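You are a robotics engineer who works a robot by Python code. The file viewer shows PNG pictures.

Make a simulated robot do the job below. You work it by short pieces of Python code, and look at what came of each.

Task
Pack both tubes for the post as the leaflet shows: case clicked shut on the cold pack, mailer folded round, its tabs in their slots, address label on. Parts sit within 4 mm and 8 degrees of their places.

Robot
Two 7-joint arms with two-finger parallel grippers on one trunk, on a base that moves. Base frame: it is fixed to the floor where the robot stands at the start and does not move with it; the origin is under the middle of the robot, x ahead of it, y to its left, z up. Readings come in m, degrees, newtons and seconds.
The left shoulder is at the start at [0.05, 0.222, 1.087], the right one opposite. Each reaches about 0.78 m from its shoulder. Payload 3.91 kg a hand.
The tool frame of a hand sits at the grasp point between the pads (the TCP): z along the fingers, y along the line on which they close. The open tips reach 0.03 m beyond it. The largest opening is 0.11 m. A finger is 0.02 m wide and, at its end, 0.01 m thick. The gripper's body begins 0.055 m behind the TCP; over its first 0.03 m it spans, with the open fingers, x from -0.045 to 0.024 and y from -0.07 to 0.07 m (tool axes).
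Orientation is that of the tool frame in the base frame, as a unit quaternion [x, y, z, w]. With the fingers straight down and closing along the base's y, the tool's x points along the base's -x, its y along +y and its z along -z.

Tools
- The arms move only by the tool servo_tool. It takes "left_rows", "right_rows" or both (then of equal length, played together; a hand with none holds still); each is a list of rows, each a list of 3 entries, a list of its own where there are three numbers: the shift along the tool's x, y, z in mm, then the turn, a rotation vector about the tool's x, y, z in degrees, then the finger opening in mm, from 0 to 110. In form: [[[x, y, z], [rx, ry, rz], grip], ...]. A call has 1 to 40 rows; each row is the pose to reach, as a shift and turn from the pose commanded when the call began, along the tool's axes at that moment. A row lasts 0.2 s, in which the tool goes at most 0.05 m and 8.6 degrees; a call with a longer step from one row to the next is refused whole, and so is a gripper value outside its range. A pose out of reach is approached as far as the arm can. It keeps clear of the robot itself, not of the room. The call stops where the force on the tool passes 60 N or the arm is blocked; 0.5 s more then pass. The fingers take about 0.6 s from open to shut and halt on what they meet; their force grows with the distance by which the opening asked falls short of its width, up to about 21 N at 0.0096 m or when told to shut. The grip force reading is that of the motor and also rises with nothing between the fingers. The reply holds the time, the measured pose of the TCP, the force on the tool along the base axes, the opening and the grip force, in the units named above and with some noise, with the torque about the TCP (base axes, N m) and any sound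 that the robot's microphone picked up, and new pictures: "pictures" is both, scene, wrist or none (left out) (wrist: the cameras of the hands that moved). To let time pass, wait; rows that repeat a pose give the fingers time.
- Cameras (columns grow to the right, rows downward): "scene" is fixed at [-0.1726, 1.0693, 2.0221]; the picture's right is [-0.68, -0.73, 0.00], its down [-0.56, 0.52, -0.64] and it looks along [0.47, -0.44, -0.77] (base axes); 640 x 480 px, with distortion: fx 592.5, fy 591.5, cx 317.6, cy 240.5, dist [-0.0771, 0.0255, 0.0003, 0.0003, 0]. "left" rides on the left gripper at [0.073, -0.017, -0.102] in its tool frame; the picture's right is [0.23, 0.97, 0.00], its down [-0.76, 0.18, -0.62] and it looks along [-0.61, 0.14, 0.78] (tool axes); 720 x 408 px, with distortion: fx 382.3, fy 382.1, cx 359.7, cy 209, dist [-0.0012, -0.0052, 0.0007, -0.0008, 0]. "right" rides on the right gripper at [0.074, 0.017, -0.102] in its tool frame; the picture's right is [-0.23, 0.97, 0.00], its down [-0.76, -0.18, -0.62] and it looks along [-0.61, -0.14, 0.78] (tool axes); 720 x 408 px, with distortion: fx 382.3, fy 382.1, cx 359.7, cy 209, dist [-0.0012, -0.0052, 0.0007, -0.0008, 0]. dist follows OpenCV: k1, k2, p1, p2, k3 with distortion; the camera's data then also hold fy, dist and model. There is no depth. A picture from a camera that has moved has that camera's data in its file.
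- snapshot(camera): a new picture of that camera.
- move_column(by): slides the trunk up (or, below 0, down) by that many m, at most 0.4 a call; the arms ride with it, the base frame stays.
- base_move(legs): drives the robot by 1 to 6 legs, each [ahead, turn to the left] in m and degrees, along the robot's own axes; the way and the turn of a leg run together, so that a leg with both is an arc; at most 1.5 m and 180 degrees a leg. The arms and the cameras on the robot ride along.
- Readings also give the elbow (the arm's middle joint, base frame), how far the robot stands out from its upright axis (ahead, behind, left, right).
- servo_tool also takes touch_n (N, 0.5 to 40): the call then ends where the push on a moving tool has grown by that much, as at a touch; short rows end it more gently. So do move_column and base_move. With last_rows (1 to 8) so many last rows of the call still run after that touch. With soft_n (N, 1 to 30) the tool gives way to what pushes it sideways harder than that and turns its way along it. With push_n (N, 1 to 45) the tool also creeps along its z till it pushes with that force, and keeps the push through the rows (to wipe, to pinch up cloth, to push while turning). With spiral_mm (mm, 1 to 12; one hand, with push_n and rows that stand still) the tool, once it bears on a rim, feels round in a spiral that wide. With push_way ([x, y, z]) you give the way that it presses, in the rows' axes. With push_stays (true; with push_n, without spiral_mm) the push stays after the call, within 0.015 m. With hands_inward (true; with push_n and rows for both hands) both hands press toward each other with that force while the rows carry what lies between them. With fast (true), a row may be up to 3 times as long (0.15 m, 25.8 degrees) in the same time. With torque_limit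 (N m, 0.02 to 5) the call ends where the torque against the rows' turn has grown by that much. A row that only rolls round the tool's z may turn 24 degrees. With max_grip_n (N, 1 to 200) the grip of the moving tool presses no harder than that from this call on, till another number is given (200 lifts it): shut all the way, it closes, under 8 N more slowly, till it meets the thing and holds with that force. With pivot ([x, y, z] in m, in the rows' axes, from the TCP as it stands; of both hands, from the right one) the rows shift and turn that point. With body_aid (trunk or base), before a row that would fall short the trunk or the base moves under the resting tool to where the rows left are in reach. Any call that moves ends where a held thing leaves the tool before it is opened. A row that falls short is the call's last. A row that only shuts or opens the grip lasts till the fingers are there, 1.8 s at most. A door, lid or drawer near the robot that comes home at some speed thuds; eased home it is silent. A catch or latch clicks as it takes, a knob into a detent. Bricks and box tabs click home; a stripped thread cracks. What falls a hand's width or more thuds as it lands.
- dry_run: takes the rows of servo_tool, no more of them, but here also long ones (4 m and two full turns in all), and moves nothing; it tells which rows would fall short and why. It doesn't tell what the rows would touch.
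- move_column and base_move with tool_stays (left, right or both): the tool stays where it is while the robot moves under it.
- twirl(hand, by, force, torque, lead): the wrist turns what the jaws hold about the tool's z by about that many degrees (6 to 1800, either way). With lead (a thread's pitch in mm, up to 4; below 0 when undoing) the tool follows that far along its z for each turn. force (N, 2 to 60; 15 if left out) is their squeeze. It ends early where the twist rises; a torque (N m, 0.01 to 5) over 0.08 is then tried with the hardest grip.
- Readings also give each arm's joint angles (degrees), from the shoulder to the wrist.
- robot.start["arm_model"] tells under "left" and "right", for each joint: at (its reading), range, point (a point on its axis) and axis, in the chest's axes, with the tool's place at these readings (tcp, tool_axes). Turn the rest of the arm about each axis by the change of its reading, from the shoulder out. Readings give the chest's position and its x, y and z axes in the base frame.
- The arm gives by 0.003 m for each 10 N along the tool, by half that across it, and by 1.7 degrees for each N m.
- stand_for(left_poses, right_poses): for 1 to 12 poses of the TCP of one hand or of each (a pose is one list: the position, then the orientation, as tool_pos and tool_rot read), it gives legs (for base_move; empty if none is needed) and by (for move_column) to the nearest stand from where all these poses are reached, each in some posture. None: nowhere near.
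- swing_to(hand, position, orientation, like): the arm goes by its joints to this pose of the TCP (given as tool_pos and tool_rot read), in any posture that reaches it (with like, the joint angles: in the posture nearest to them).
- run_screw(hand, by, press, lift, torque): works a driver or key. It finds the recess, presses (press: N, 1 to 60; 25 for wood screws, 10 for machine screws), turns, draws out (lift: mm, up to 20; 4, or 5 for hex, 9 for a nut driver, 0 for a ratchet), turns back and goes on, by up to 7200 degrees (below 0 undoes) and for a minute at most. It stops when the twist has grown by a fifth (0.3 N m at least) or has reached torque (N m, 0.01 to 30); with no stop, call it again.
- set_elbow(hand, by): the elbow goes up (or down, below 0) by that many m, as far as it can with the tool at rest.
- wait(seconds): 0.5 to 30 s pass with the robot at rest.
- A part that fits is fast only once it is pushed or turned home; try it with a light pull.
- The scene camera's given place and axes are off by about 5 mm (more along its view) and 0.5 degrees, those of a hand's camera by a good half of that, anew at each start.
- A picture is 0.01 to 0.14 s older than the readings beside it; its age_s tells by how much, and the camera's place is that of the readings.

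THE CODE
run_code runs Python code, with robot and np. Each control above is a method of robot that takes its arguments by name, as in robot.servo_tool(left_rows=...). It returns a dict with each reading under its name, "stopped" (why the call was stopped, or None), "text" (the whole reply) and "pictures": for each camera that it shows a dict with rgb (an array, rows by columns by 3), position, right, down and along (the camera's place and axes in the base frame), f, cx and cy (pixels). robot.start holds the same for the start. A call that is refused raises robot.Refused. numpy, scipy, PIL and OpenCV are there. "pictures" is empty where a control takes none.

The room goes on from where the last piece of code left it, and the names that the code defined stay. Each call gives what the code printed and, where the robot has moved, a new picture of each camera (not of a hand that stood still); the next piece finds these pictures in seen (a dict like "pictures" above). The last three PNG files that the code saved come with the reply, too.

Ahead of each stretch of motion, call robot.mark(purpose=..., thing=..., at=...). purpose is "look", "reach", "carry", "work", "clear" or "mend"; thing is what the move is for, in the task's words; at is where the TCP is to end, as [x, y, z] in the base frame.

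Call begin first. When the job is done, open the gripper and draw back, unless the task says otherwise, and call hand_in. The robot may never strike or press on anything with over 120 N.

Request:
begin()

```text
The code runs in /workdir/runs/start0.
t: 0.0
left_tool_pos: [0.2911, 0.3192, 1.1231]
left_tool_rot: [0.001, 1.0, -0.002, -0.001]
left_wrist_force: [0.2, 0.3, 0.5]
left_wrist_torque: [0.01, -0.05, 0.0]
left_opening: 0.11
left_finger_force: 0.0
left_joint angles: [1.7, 118.5, 30.7, 116.0, -49.2, 102.4, -141.8]
left_elbow: [0.0634, 0.4787, 1.2389]
right_tool_pos: [0.3406, 0.0249, 1.1842]
right_tool_rot: [0.001, 1.0, 0.0, 0.0]
right_wrist_force: [-1.1, 0.6, -0.4]
right_wrist_torque: [0.0, 0.01, -0.01]
right_opening: 0.1099
right_finger_force: 0.0
right_joint angles: [120.4, 5.1, -70.2, 78.9, -61.6, 115.2, -94.3]
right_elbow: [0.305, -0.2284, 1.2436]
trunk travel left (down, up): [-0.329, 0.154]
robot x, y, heading: [0.0007, -0.0005, 0.1]
stands out: [0.385, 0.293, 0.553, 0.296]
chest position: [0.0013, 0.0009, 1.0864]
chest axes: [[1.0, 0.0, 0.0], [0.0, 1.0, 0.0], [0.0, 0.0, 1.0]]
at 0 s; pictures: scene, right, left
```

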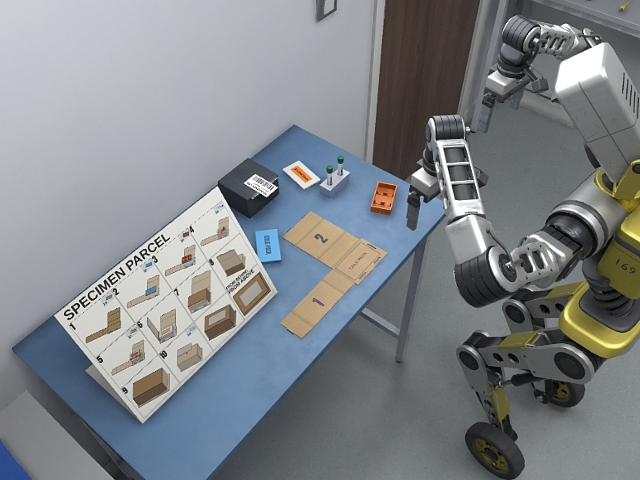

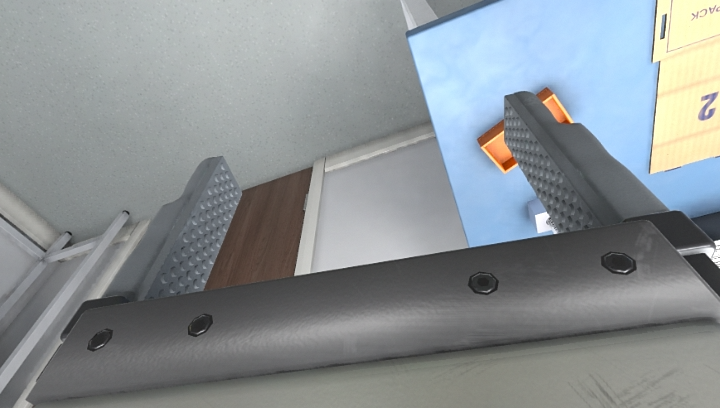

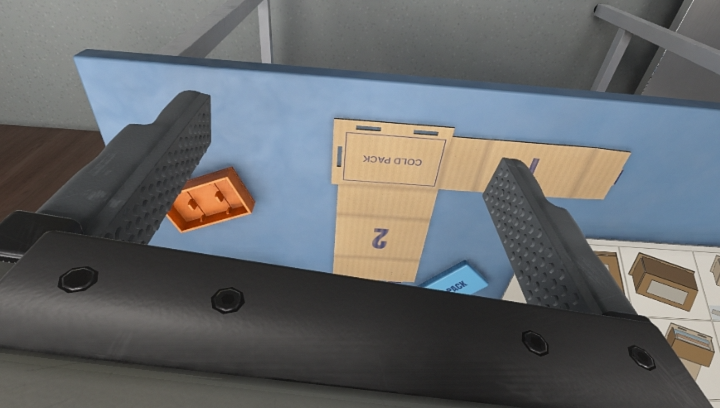

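```python
from PIL import Image
import cv2
print(robot.start.keys())
for k,v in robot.start['pictures'].items():
    print(k,{a:b for a,b in v.items() if a!='rgb'})
print(robot.start['arm_model'])
def crop(img,x0,y0,x1,y1,s,name):
    im=Image.fromarray(img[y0:y1,x0:x1]).resize((int((x1-x0)*s),int((y1-y0)*s)),Image.LANCZOS)
    im.save(name)
sc=robot.start['pictures']['scene']['rgb']
crop(sc,40,170,290,430,5,'a.png')
crop(sc,200,130,420,350,5,'b.png')
```

```text
dict_keys(['stopped', 'text', 't', 'left_tool_pos', 'left_tool_rot', 'left_wrist_force', 'left_wrist_torque', 'left_opening', 'left_finger_force', 'left_joint angles', 'left_elbow', 'right_tool_pos', 'right_tool_rot', 'right_wrist_force', 'right_wrist_torque', 'right_opening', 'right_finger_force', 'right_joint angles', 'right_elbow', 'trunk travel left (down, up)', 'robot x, y, heading', 'stands out', 'chest position', 'chest axes', 'pictures', 'arm_model'])
scene {'position': array([-0.1726,  1.0693,  2.0221]), 'right': array([-0.684 , -0.7295,  0.    ]), 'down': array([-0.5598,  0.5249, -0.6412]), 'along': array([ 0.4677, -0.4386, -0.7674]), 'f': 592.5, 'cx': 317.6, 'cy': 240.5, 'fy': 591.5, 'dist': array([-0.0771,  0.0255,  0.0003,  0.0003,  0.    ]), 'model': 'radial', 'age_s': 0.091}
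right {'position': array([0.2672, 0.0424, 1.2866]), 'right': array([0.2284, 0.9736, 0.0019]), 'down': array([ 0.7624, -0.18  ,  0.6215]), 'along': array([ 0.6055, -0.1405, -0.7834]), 'f': 382.3, 'cx': 359.7, 'cy': 209.0, 'fy': 382.1, 'dist': array([-0.0012, -0.0052,  0.0007, -0.0008,  0.    ]), 'model': 'radial', 'age_s': 0.063}
left {'position': array([0.2177, 0.3012, 1.2262]), 'right': array([-0.2254,  0.9743, -0.0022]), 'down': array([0.7622, 0.1777, 0.6224]), 'along': array([ 0.6069,  0.1386, -0.7826]), 'f': 382.3, 'cx': 359.7, 'cy': 209.0, 'fy': 382.1, 'dist': array([-0.0012, -0.0052,  0.0007, -0.0008,  0.    ]), 'model': 'radial', 'age_s': 0.065}
{'left': {'at': [1.69, 118.54, 30.66, 116.03, -49.23, 102.42, -141.8], 'range': [[-66.0, 170.0], [-23.0, 147.0], [-147.0, 147.0], [2.0, 144.0], [-164.0, 164.0], [-115.0, 115.0], [-172.0, 172.0]], 'point': [[0.05, 0.1578, 0.0], [0.05, 0.2222, 0.0], [0.0487, 0.3007, 0.0426], [0.0627, 0.4788, 0.1516], [0.1406, 0.4367, 0.1842], [0.2908, 0.3184, 0.2264], [0.2908, 0.3183, 0.1714]], 'axis': [[0.0, -1.0, 0.0], [0.9996, 0.0, 0.0296], [0.0141, -0.8785, -0.4776], [0.5321, 0.411, -0.7403], [-0.7669, 0.6045, -0.2156], [0.6192, 0.7852, -0.0011], [0.0003, 0.0012, 1.0]], 'slides': [False, False, False, False, False, False, False], 'tcp': [0.2907, 0.3181, 0.0364], 'tool_axes': [[-1.0, 0.001, 0.0003], [0.001, 1.0, -0.0012], [-0.0003, -0.0012, -1.0]]}, 'right': {'at': [120.42, 5.08, -70.18, 78.87, -61.61, 115.16, -94.29], 'range': [[-66.0, 170.0], [-23.0, 147.0], [-147.0, 147.0], [2.0, 144.0], [-164.0, 164.0], [-115.0, 115.0], [-172.0, 172.0]], 'point': [[0.05, -0.1578, 0.0], [0.05, -0.2222, 0.0], [0.1267, -0.2301, 0.045], [0.3036, -0.2298, 0.1568], [0.3271, -0.152, 0.2046], [0.3404, 0.0247, 0.288], [0.3404, 0.0247, 0.233]], 'axis': [[0.0, -1.0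, 0.0], [0.5064, 0.0, -0.8623], [0.8589, -0.0885, 0.5044], [-0.5023, -0.3377, 0.796], [0.0679, 0.9024, 0.4256], [-0.9972, 0.075, -0.0001], [0.0001, 0.0005, -1.0]], 'slides': [False, False, False, False, False, False, False], 'tcp': [0.3404, 0.0248, 0.098], 'tool_axes': [[-1.0, 0.0001, -0.0001], [0.0001, 1.0, 0.0005], [0.0001, 0.0005, -1.0]]}}
at 0 s; pictures: a.png, b.png
```

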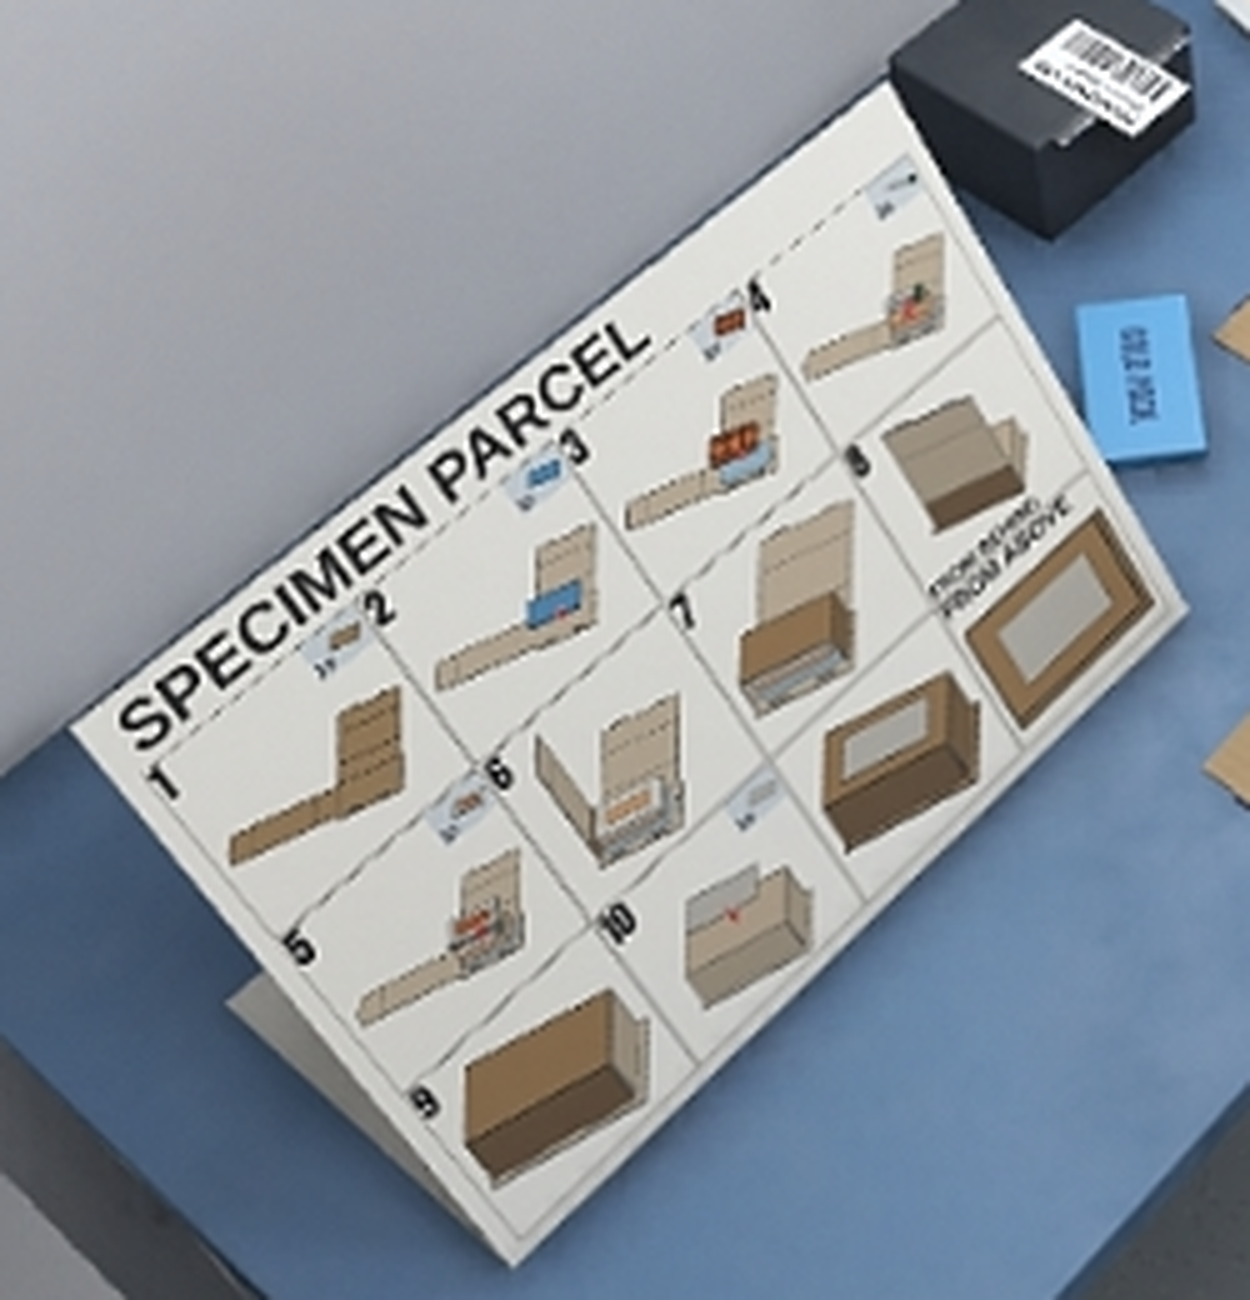

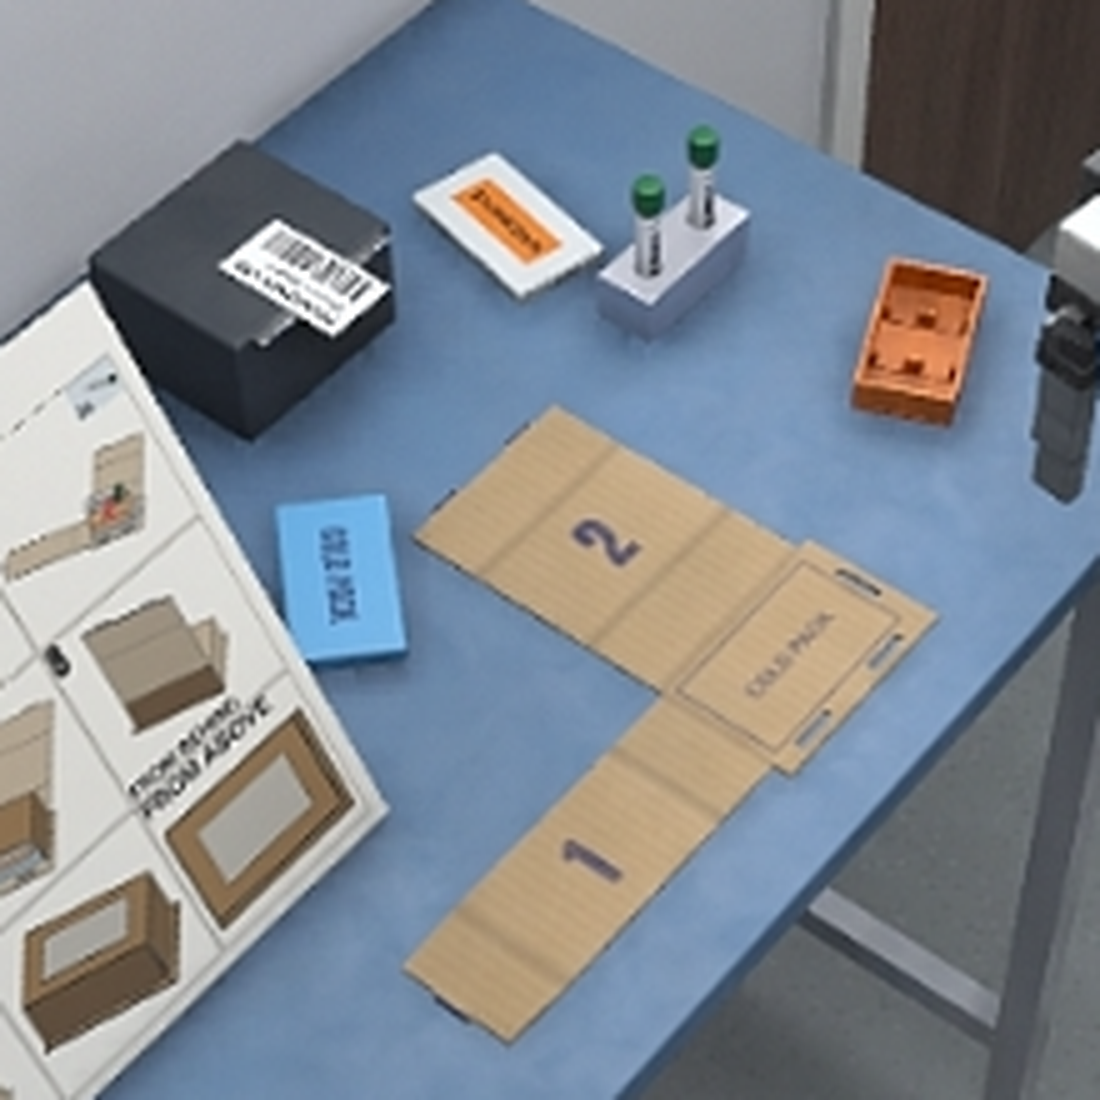

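```python
from scipy.spatial.transform import Rotation as Rot
def snap(cam,n=1):
    acc=None
    for i in range(n):
        r=robot.snapshot(camera=cam)
        p=r['pictures'][cam]
        acc=p['rgb'].astype(float) if acc is None else acc+p['rgb']
    p=dict(p); p['rgb']=(acc/n).round().astype(np.uint8); p['t']=r.get('t')
    return p
def K(p): return np.array([[p['f'],0,p['cx']],[0,p['fy'],p['cy']],[0,0,1.]])
def Rc(p): return np.array([p['right'],p['down'],p['along']])
def ray(p,uv):
    x=cv2.undistortPoints(np.array([[uv]],float),K(p),np.array(p['dist'],float))[0,0]
    d=Rc(p).T@np.array([x[0],x[1],1.]); return np.array(p['position']),d/np.linalg.norm(d)
def onz(p,uv,z):
    o,d=ray(p,uv); return o+d*(z-o[2])/d[2]
def proj(p,X):
    X=np.atleast_2d(np.array(X,float)); Xc=(X-p['position'])@Rc(p).T
    uv,_=cv2.projectPoints(Xc,np.zeros(3),np.zeros(3),K(p),np.array(p['dist'],float)); return uv[:,0,:]
def tri(obs):
    A=np.zeros((3,3));b=np.zeros(3);rs=[]
    for p,uv in obs:
        o,d=ray(p,uv);M=np.eye(3)-np.outer(d,d);A+=M;b+=M@o;rs.append((o,M))
    X=np.linalg.solve(A,b); return X,[round(float(np.linalg.norm(M@(X-o)))*1000,1) for o,M in rs]
S0=snap('scene',8); L0=snap('left',4); R0=snap('right',4)
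print(S0['t'],L0['t'],R0['t'])
crop(L0['rgb'],320,100,650,310,4,'a.png')
crop(L0['rgb'],150,140,290,250,8,'b.png')
crop(R0['rgb'],440,0,720,260,4,'c.png')
```

```text
None None None
at 0 s; pictures: a.png, b.png, c.png
```

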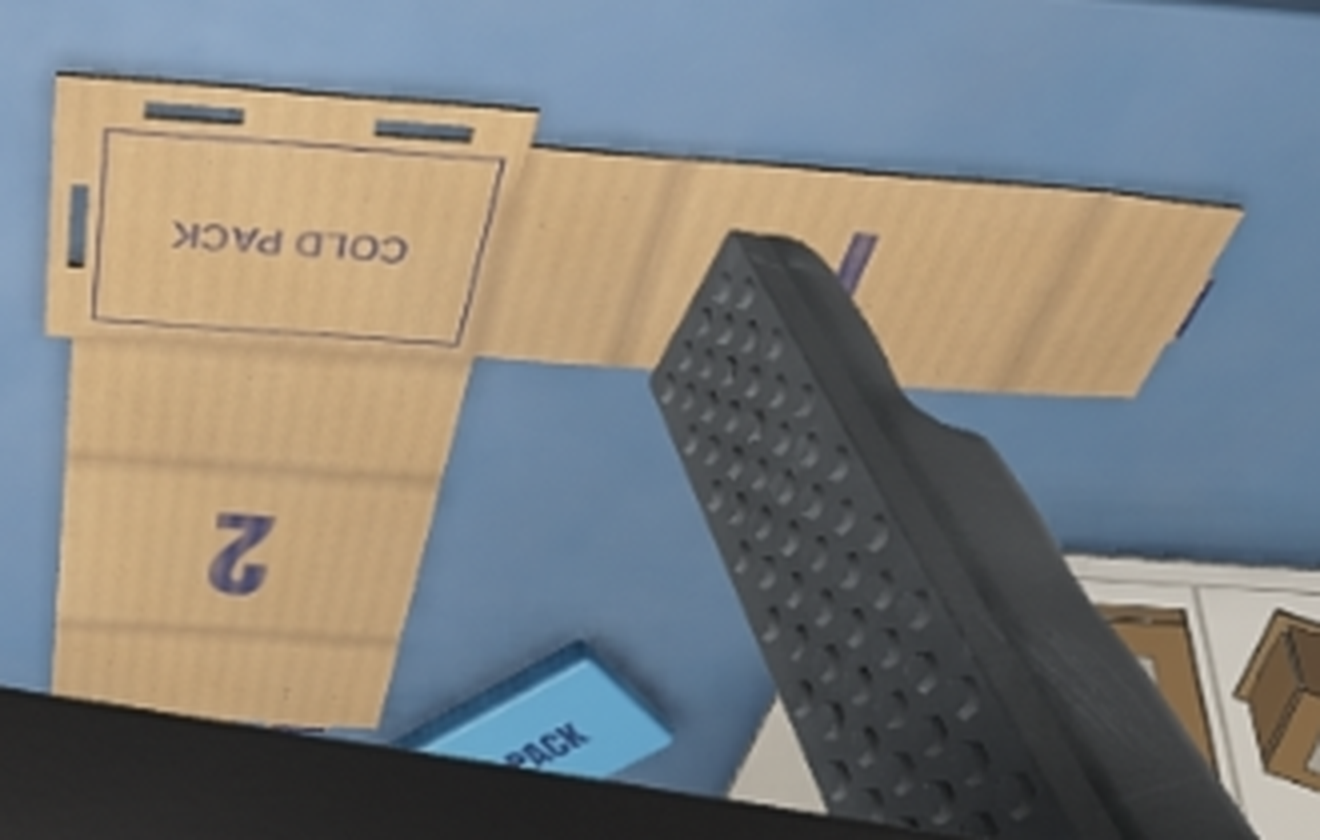

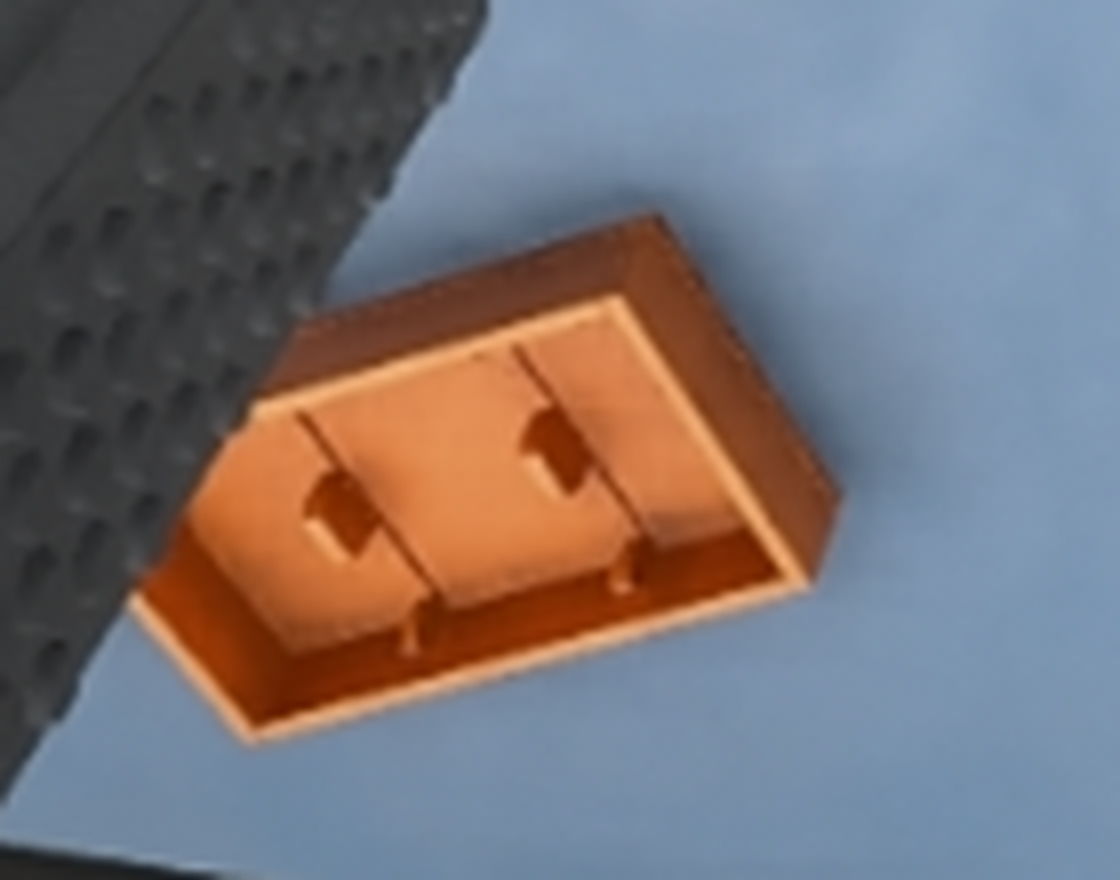

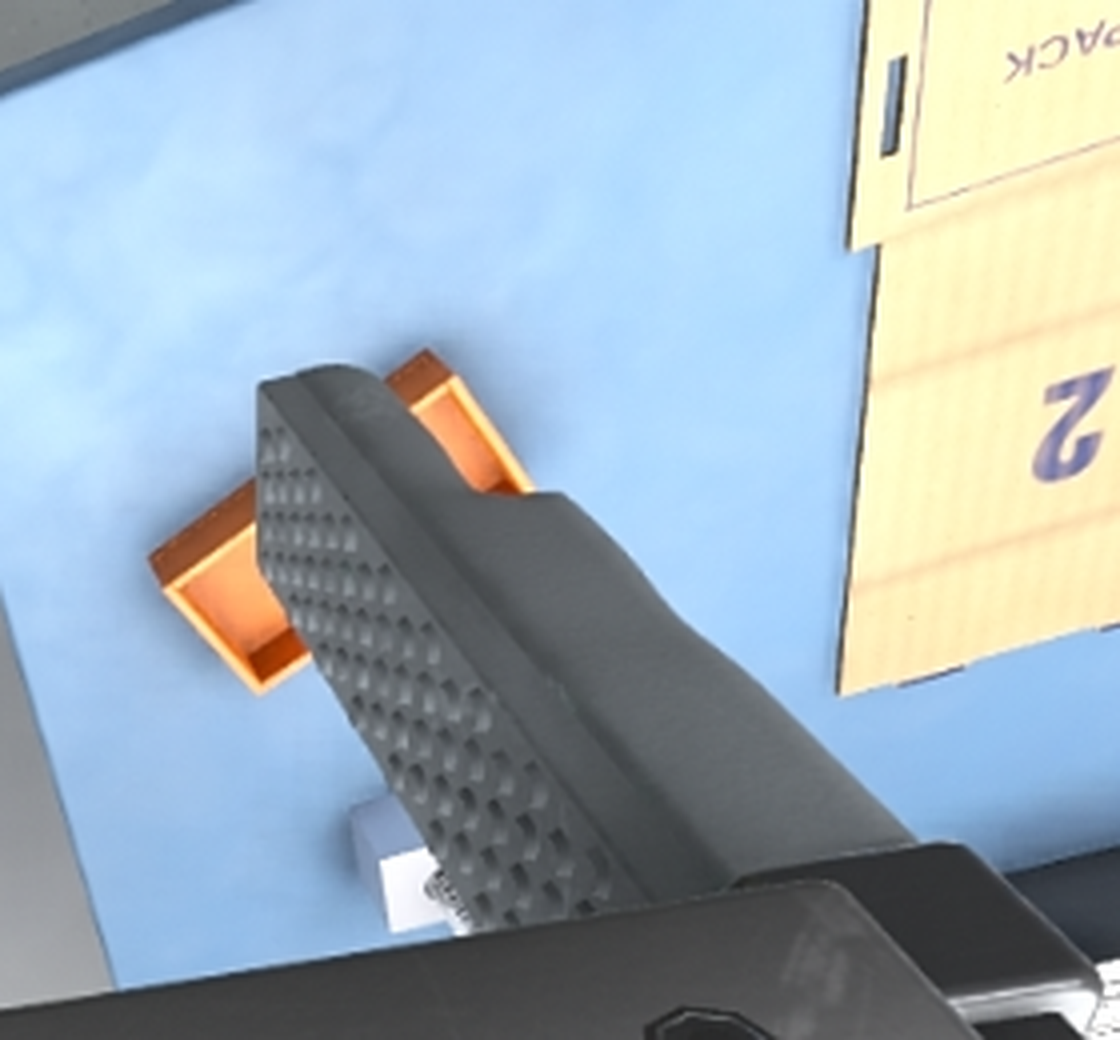

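```python
def C(x0,y0,s): return lambda X,Y:(x0+X/s-0.5,y0+Y/s-0.5)
cs=C(200,130,5); cl=C(320,100,4); cr=C(440,0,4); cl2=C(150,140,8)
print('base far-right corner',tri([(S0,cs(806,540)),(L0,cl(47,335)),(R0,cr(850,251))]), tri([(L0,cl(47,335)),(R0,cr(850,251))]))
print('rect far right',tri([(S0,cs(805,560)),(L0,cl(93,318)),(R0,cr(908,209))]),tri([(L0,cl(93,318)),(R0,cr(908,209))]))
print('slot',tri([(S0,cs(858,582)),(L0,cl(78,226)),(R0,cr(894,106))]),tri([(L0,cl(78,226)),(R0,cr(894,106))]))
print('base near right',tri([(S0,cs(939,613)),(L0,cl(56,76))]))
print('base near left',tri([(S0,cs(793,776)),(L0,cl(539,112))]))
print('inner corner',tri([(S0,cs(662,694)),(L0,cl(473,357))]))
print('flap1 end near',tri([(S0,cs(509,1043)),(L0,cl(1243,210))]))
print('flap1 end far',tri([(S0,cs(403,968)),(L0,cl(1136,397))]))
print('flap2 end left',tri([(S0,cs(413,538)),(L0,cl(378,727))]))
print('flap2 end right',tri([(S0,cs(555,405)),(R0,cr(841,695))]))
print('case top corners')
print(tri([(S0,cs(953,400)),(L0,cl2(620,293)),(R0,cr(456,376))]))
print(tri([(S0,cs(853,383)),(L0,cl2(812,587))]))
print(tri([(S0,cs(892,258)),(L0,cl2(250,745)),(R0,cr(260,695))]))
print(tri([(S0,cs(988,270)),(R0,cr(163,590))]))
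print('case bottom',tri([(S0,cs(950,426)),(L0,cl2(657,213)),(R0,cr(428,348))]))
print('cold pack top',tri([(S0,cs(408,650)),(L0,cl(674,738))]),tri([(S0,cs(408,650)),(L0,cl(588,657))]))
crop(S0['rgb'],200,140,360,280,8,'a.png')
```

```text
base far-right corner (array([0.46596874, 0.32248405, 0.86660414]), [2.3, 2.5, 1.8]) (array([0.4702096 , 0.32494381, 0.86136794]), [0.7, 0.7])
rect far right (array([0.45619949, 0.33376103, 0.86858701]), [2.6, 2.6, 2.1]) (array([0.46080864, 0.33668544, 0.86271599]), [0.4, 0.4])
slot (array([0.42826227, 0.32417091, 0.86783743]), [2.6, 2.5, 1.9]) (array([0.43213669, 0.32670046, 0.86259422]), [0.4, 0.4])
base near right (array([0.38272109, 0.31240289, 0.87469524]), [1.8, 1.8])
base near left (array([0.36605628, 0.43380703, 0.86958826]), [2.6, 2.6])
inner corner (array([0.44360098, 0.44471785, 0.86890904]), [1.7, 1.7])
flap1 end near (array([0.35146579, 0.63009462, 0.86622722]), [2.4, 2.4])
flap1 end far (array([0.41297784, 0.63922303, 0.86753654]), [2.3, 2.3])
flap2 end left (array([0.6016193 , 0.4678614 , 0.86928141]), [1.3, 1.3])
flap2 end right (array([0.62060438, 0.35141018, 0.86653629]), [0.2, 0.2])
case top corners
(array([0.46802485, 0.21169081, 0.88751523]), [2.1, 2.6, 1.4])
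(array([0.50826212, 0.24293014, 0.89289431]), [0.8, 0.8])
(array([0.5601115 , 0.15979321, 0.88994997]), [1.9, 3.1, 1.5])
(array([0.51436503, 0.12975664, 0.89329083]), [0.6, 0.6])
case bottom (array([0.46773781, 0.21162242, 0.86786377]), [2.1, 2.5, 1.3])
cold pack top (array([0.52761454, 0.53556488, 0.91466449]), [7.9, 7.9]) (array([0.54434383, 0.52075107, 0.87665092]), [1.7, 1.7])
at 0 s; pictures: a.png
```

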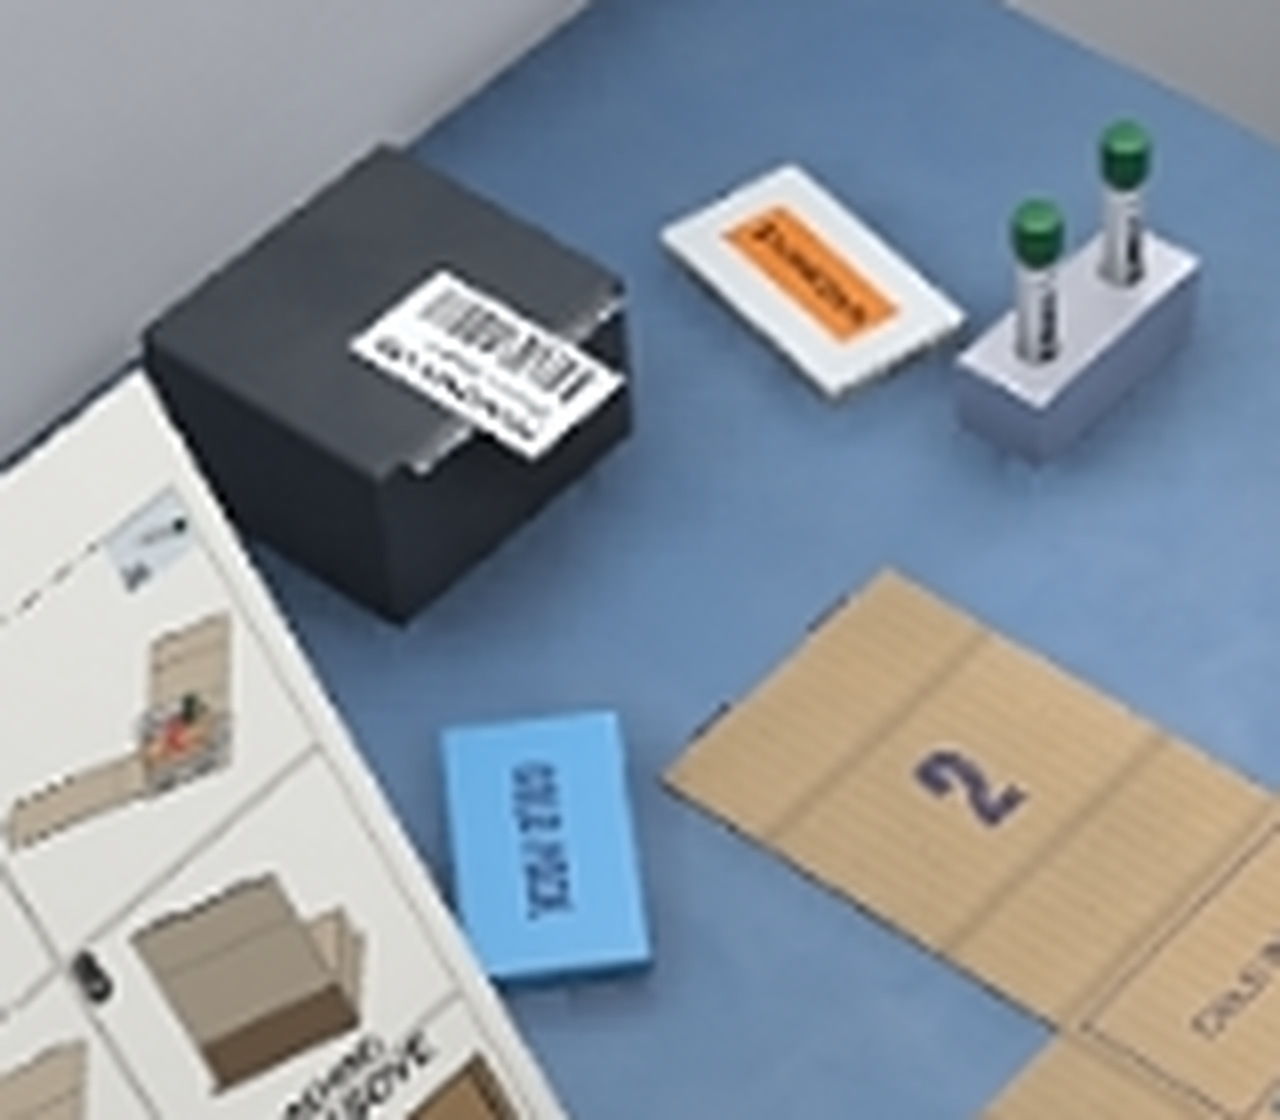

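```python
def topview(p,z,x0,x1,y0,y1,res,name=None,grid=0.05):
    # up = +x, left = +y
    xs=np.arange(x1,x0,-res); ys=np.arange(y1,y0,-res)
    X,Y=np.meshgrid(xs,ys,indexing='ij')
    P=np.stack([X,Y,np.full_like(X,z)],-1).reshape(-1,3)
    Xc=(P-p['position'])@Rc(p).T
    x=Xc[:,0]/Xc[:,2];y=Xc[:,1]/Xc[:,2];k1,k2,p1,p2,k3=p['dist'];r2=x*x+y*y
    rad=1+k1*r2+k2*r2*r2
    xd=x*rad+2*p1*x*y+p2*(r2+2*x*x); yd=y*rad+p1*(r2+2*y*y)+2*p2*x*y
    u=xd*p['f']+p['cx'];v=yd*p['fy']+p['cy']; bad=(Xc[:,2]<=0)|(r2>2); u[bad]=-10
    im=cv2.remap(p['rgb'],u.reshape(X.shape).astype(np.float32),v.reshape(X.shape).astype(np.float32),cv2.INTER_CUBIC)
    if grid:
        ov=im.copy()
        for g in np.arange(np.ceil(x0/grid)*grid,x1,grid):
            r=int(round((x1-g)/res)); cv2.line(ov,(0,r),(im.shape[1],r),(255,255,0),1); cv2.putText(im,'%.3f'%g,(2,r-2),0,0.4,(255,0,0),1); cv2.putText(ov,'%.3f'%g,(2,r-2),0,0.4,(255,0,0),1)
        for g in np.arange(np.ceil(y0/grid)*grid,y1,grid):
            c=int(round((y1-g)/res)); cv2.line(ov,(c,0),(c,im.shape[0]),(255,255,0),1); cv2.putText(im,'%.3f'%g,(c+2,12),0,0.4,(255,0,0),1); cv2.putText(ov,'%.3f'%g,(c+2,12),0,0.4,(255,0,0),1)
        im=cv2.addWeighted(im,0.7,ov,0.3,0)
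    if name: Image.fromarray(im).save(name)
    return im
topview(S0,0.865,0.25,1.05,0.0,1.35,0.001,'a.png',0.1)
ca=C(40,170,5)
src=np.float32([ca(70,728),ca(888,80),ca(1190,608),ca(514,1268)])
W,H=1500,1060
M=cv2.getPerspectiveTransform(src,np.float32([[0,0],[W,0],[W,H],[0,H]]))
Image.fromarray(cv2.warpPerspective(S0['rgb'],M,(W,H),flags=cv2.INTER_LANCZOS4)).save('b.png')
print(onz(S0,src[2],0.865),onz(S0,src[3],0.865))
```

```text
[0.48328422 0.58490306 0.865     ] [0.42234983 1.00294483 0.865     ]
at 0 s; pictures: a.png, b.png
```

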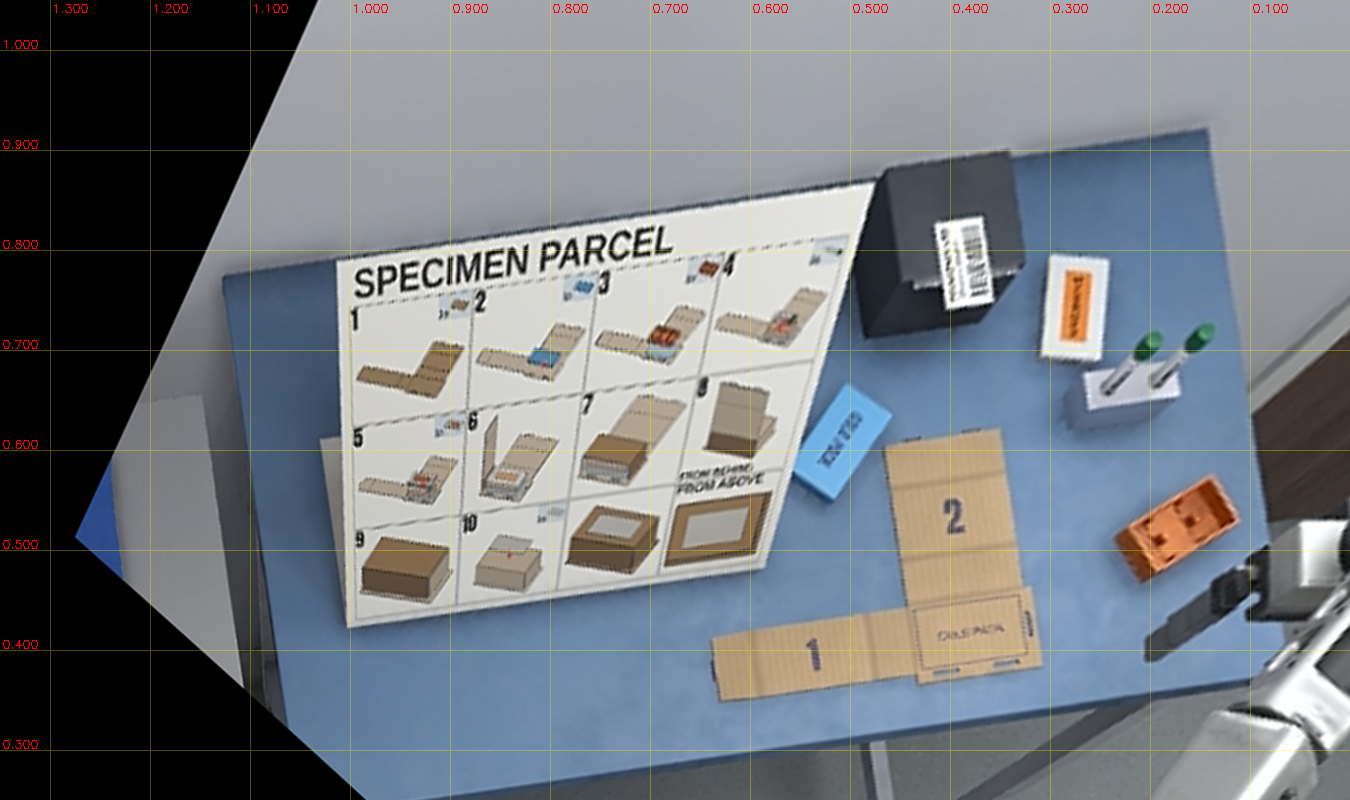

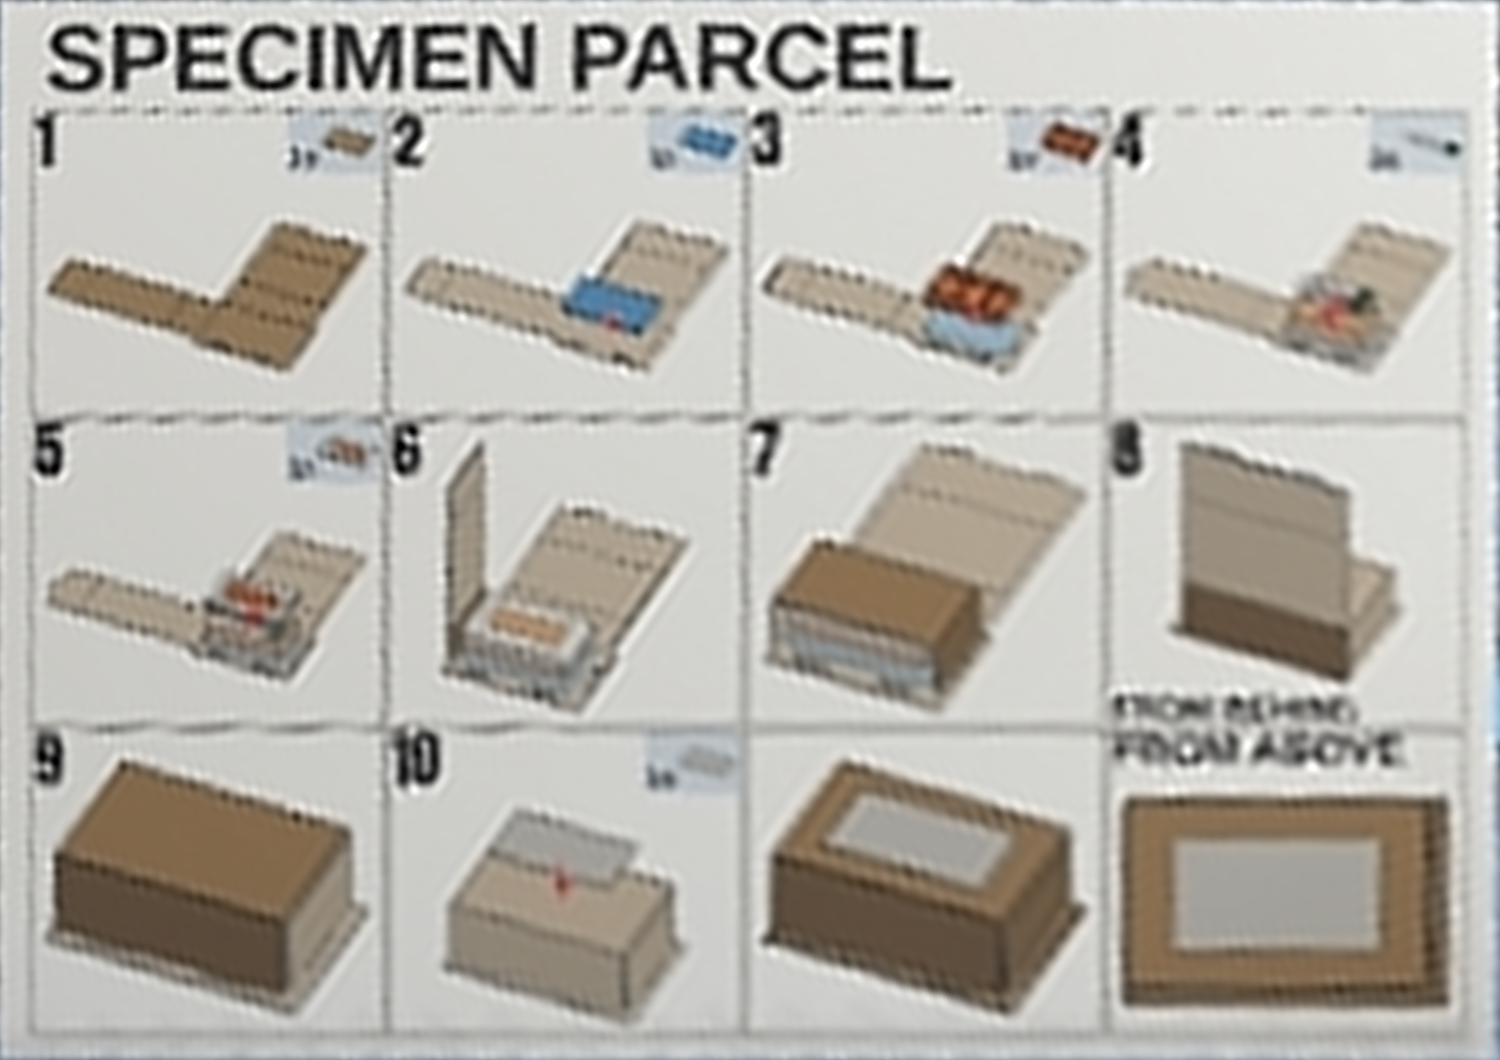

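```python
st=robot.start
def toolcam(p,pos,quat):
    R=Rot.from_quat(quat).as_matrix(); q=dict(p)
    q['position']=R.T@(np.array(p['position'])-pos)
    for k in('right','down','along'): q[k]=R.T@np.array(p[k])
    return q
TL=toolcam(st['pictures']['left'],np.array(st['left_tool_pos']),st['left_tool_rot'])
TR=toolcam(st['pictures']['right'],np.array(st['right_tool_pos']),st['right_tool_rot'])
print(st['left_tool_pos'],st['left_tool_rot'])
for T in(TL,TR): print([T[k].round(4) for k in('position','right','down','along')])
def onplane(p,uv,n,c):
    o,d=ray(p,uv);n=np.array(n,float);return o+d*(c-o@n)/(d@n)
for uv in[(650,378),(730,232)]:
    print(onplane(TL,cl(*uv),[0,1,0],0.055).round(4))
g=lambda im,ga=0.6:(255*(im/255.)**ga).astype(np.uint8)
crop(g(L0['rgb']),460,140,720,360,5,'a.png')
crop(g(L0['rgb']),0,70,260,290,5,'b.png')
crop(g(S0['rgb'],0.8),390,0,640,260,5,'c.png')
```

```text
[0.2911, 0.3192, 1.1231] [0.001, 1.0, -0.002, -0.001]
[array([ 0.0736, -0.0186, -0.1029]), array([ 0.2273,  0.9738, -0.0012]), array([-0.7606,  0.1767, -0.6246]), array([-0.6082,  0.1429,  0.7808])]
[array([ 0.0734,  0.0174, -0.1024]), array([-0.2265,  0.9741, -0.0019]), array([-0.7628, -0.1785, -0.6215]), array([-0.6058, -0.1393,  0.7834])]
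[-0.0095  0.055   0.0293]
[0.0094 0.055  0.0291]
at 0 s; pictures: a.png, b.png, c.png
```

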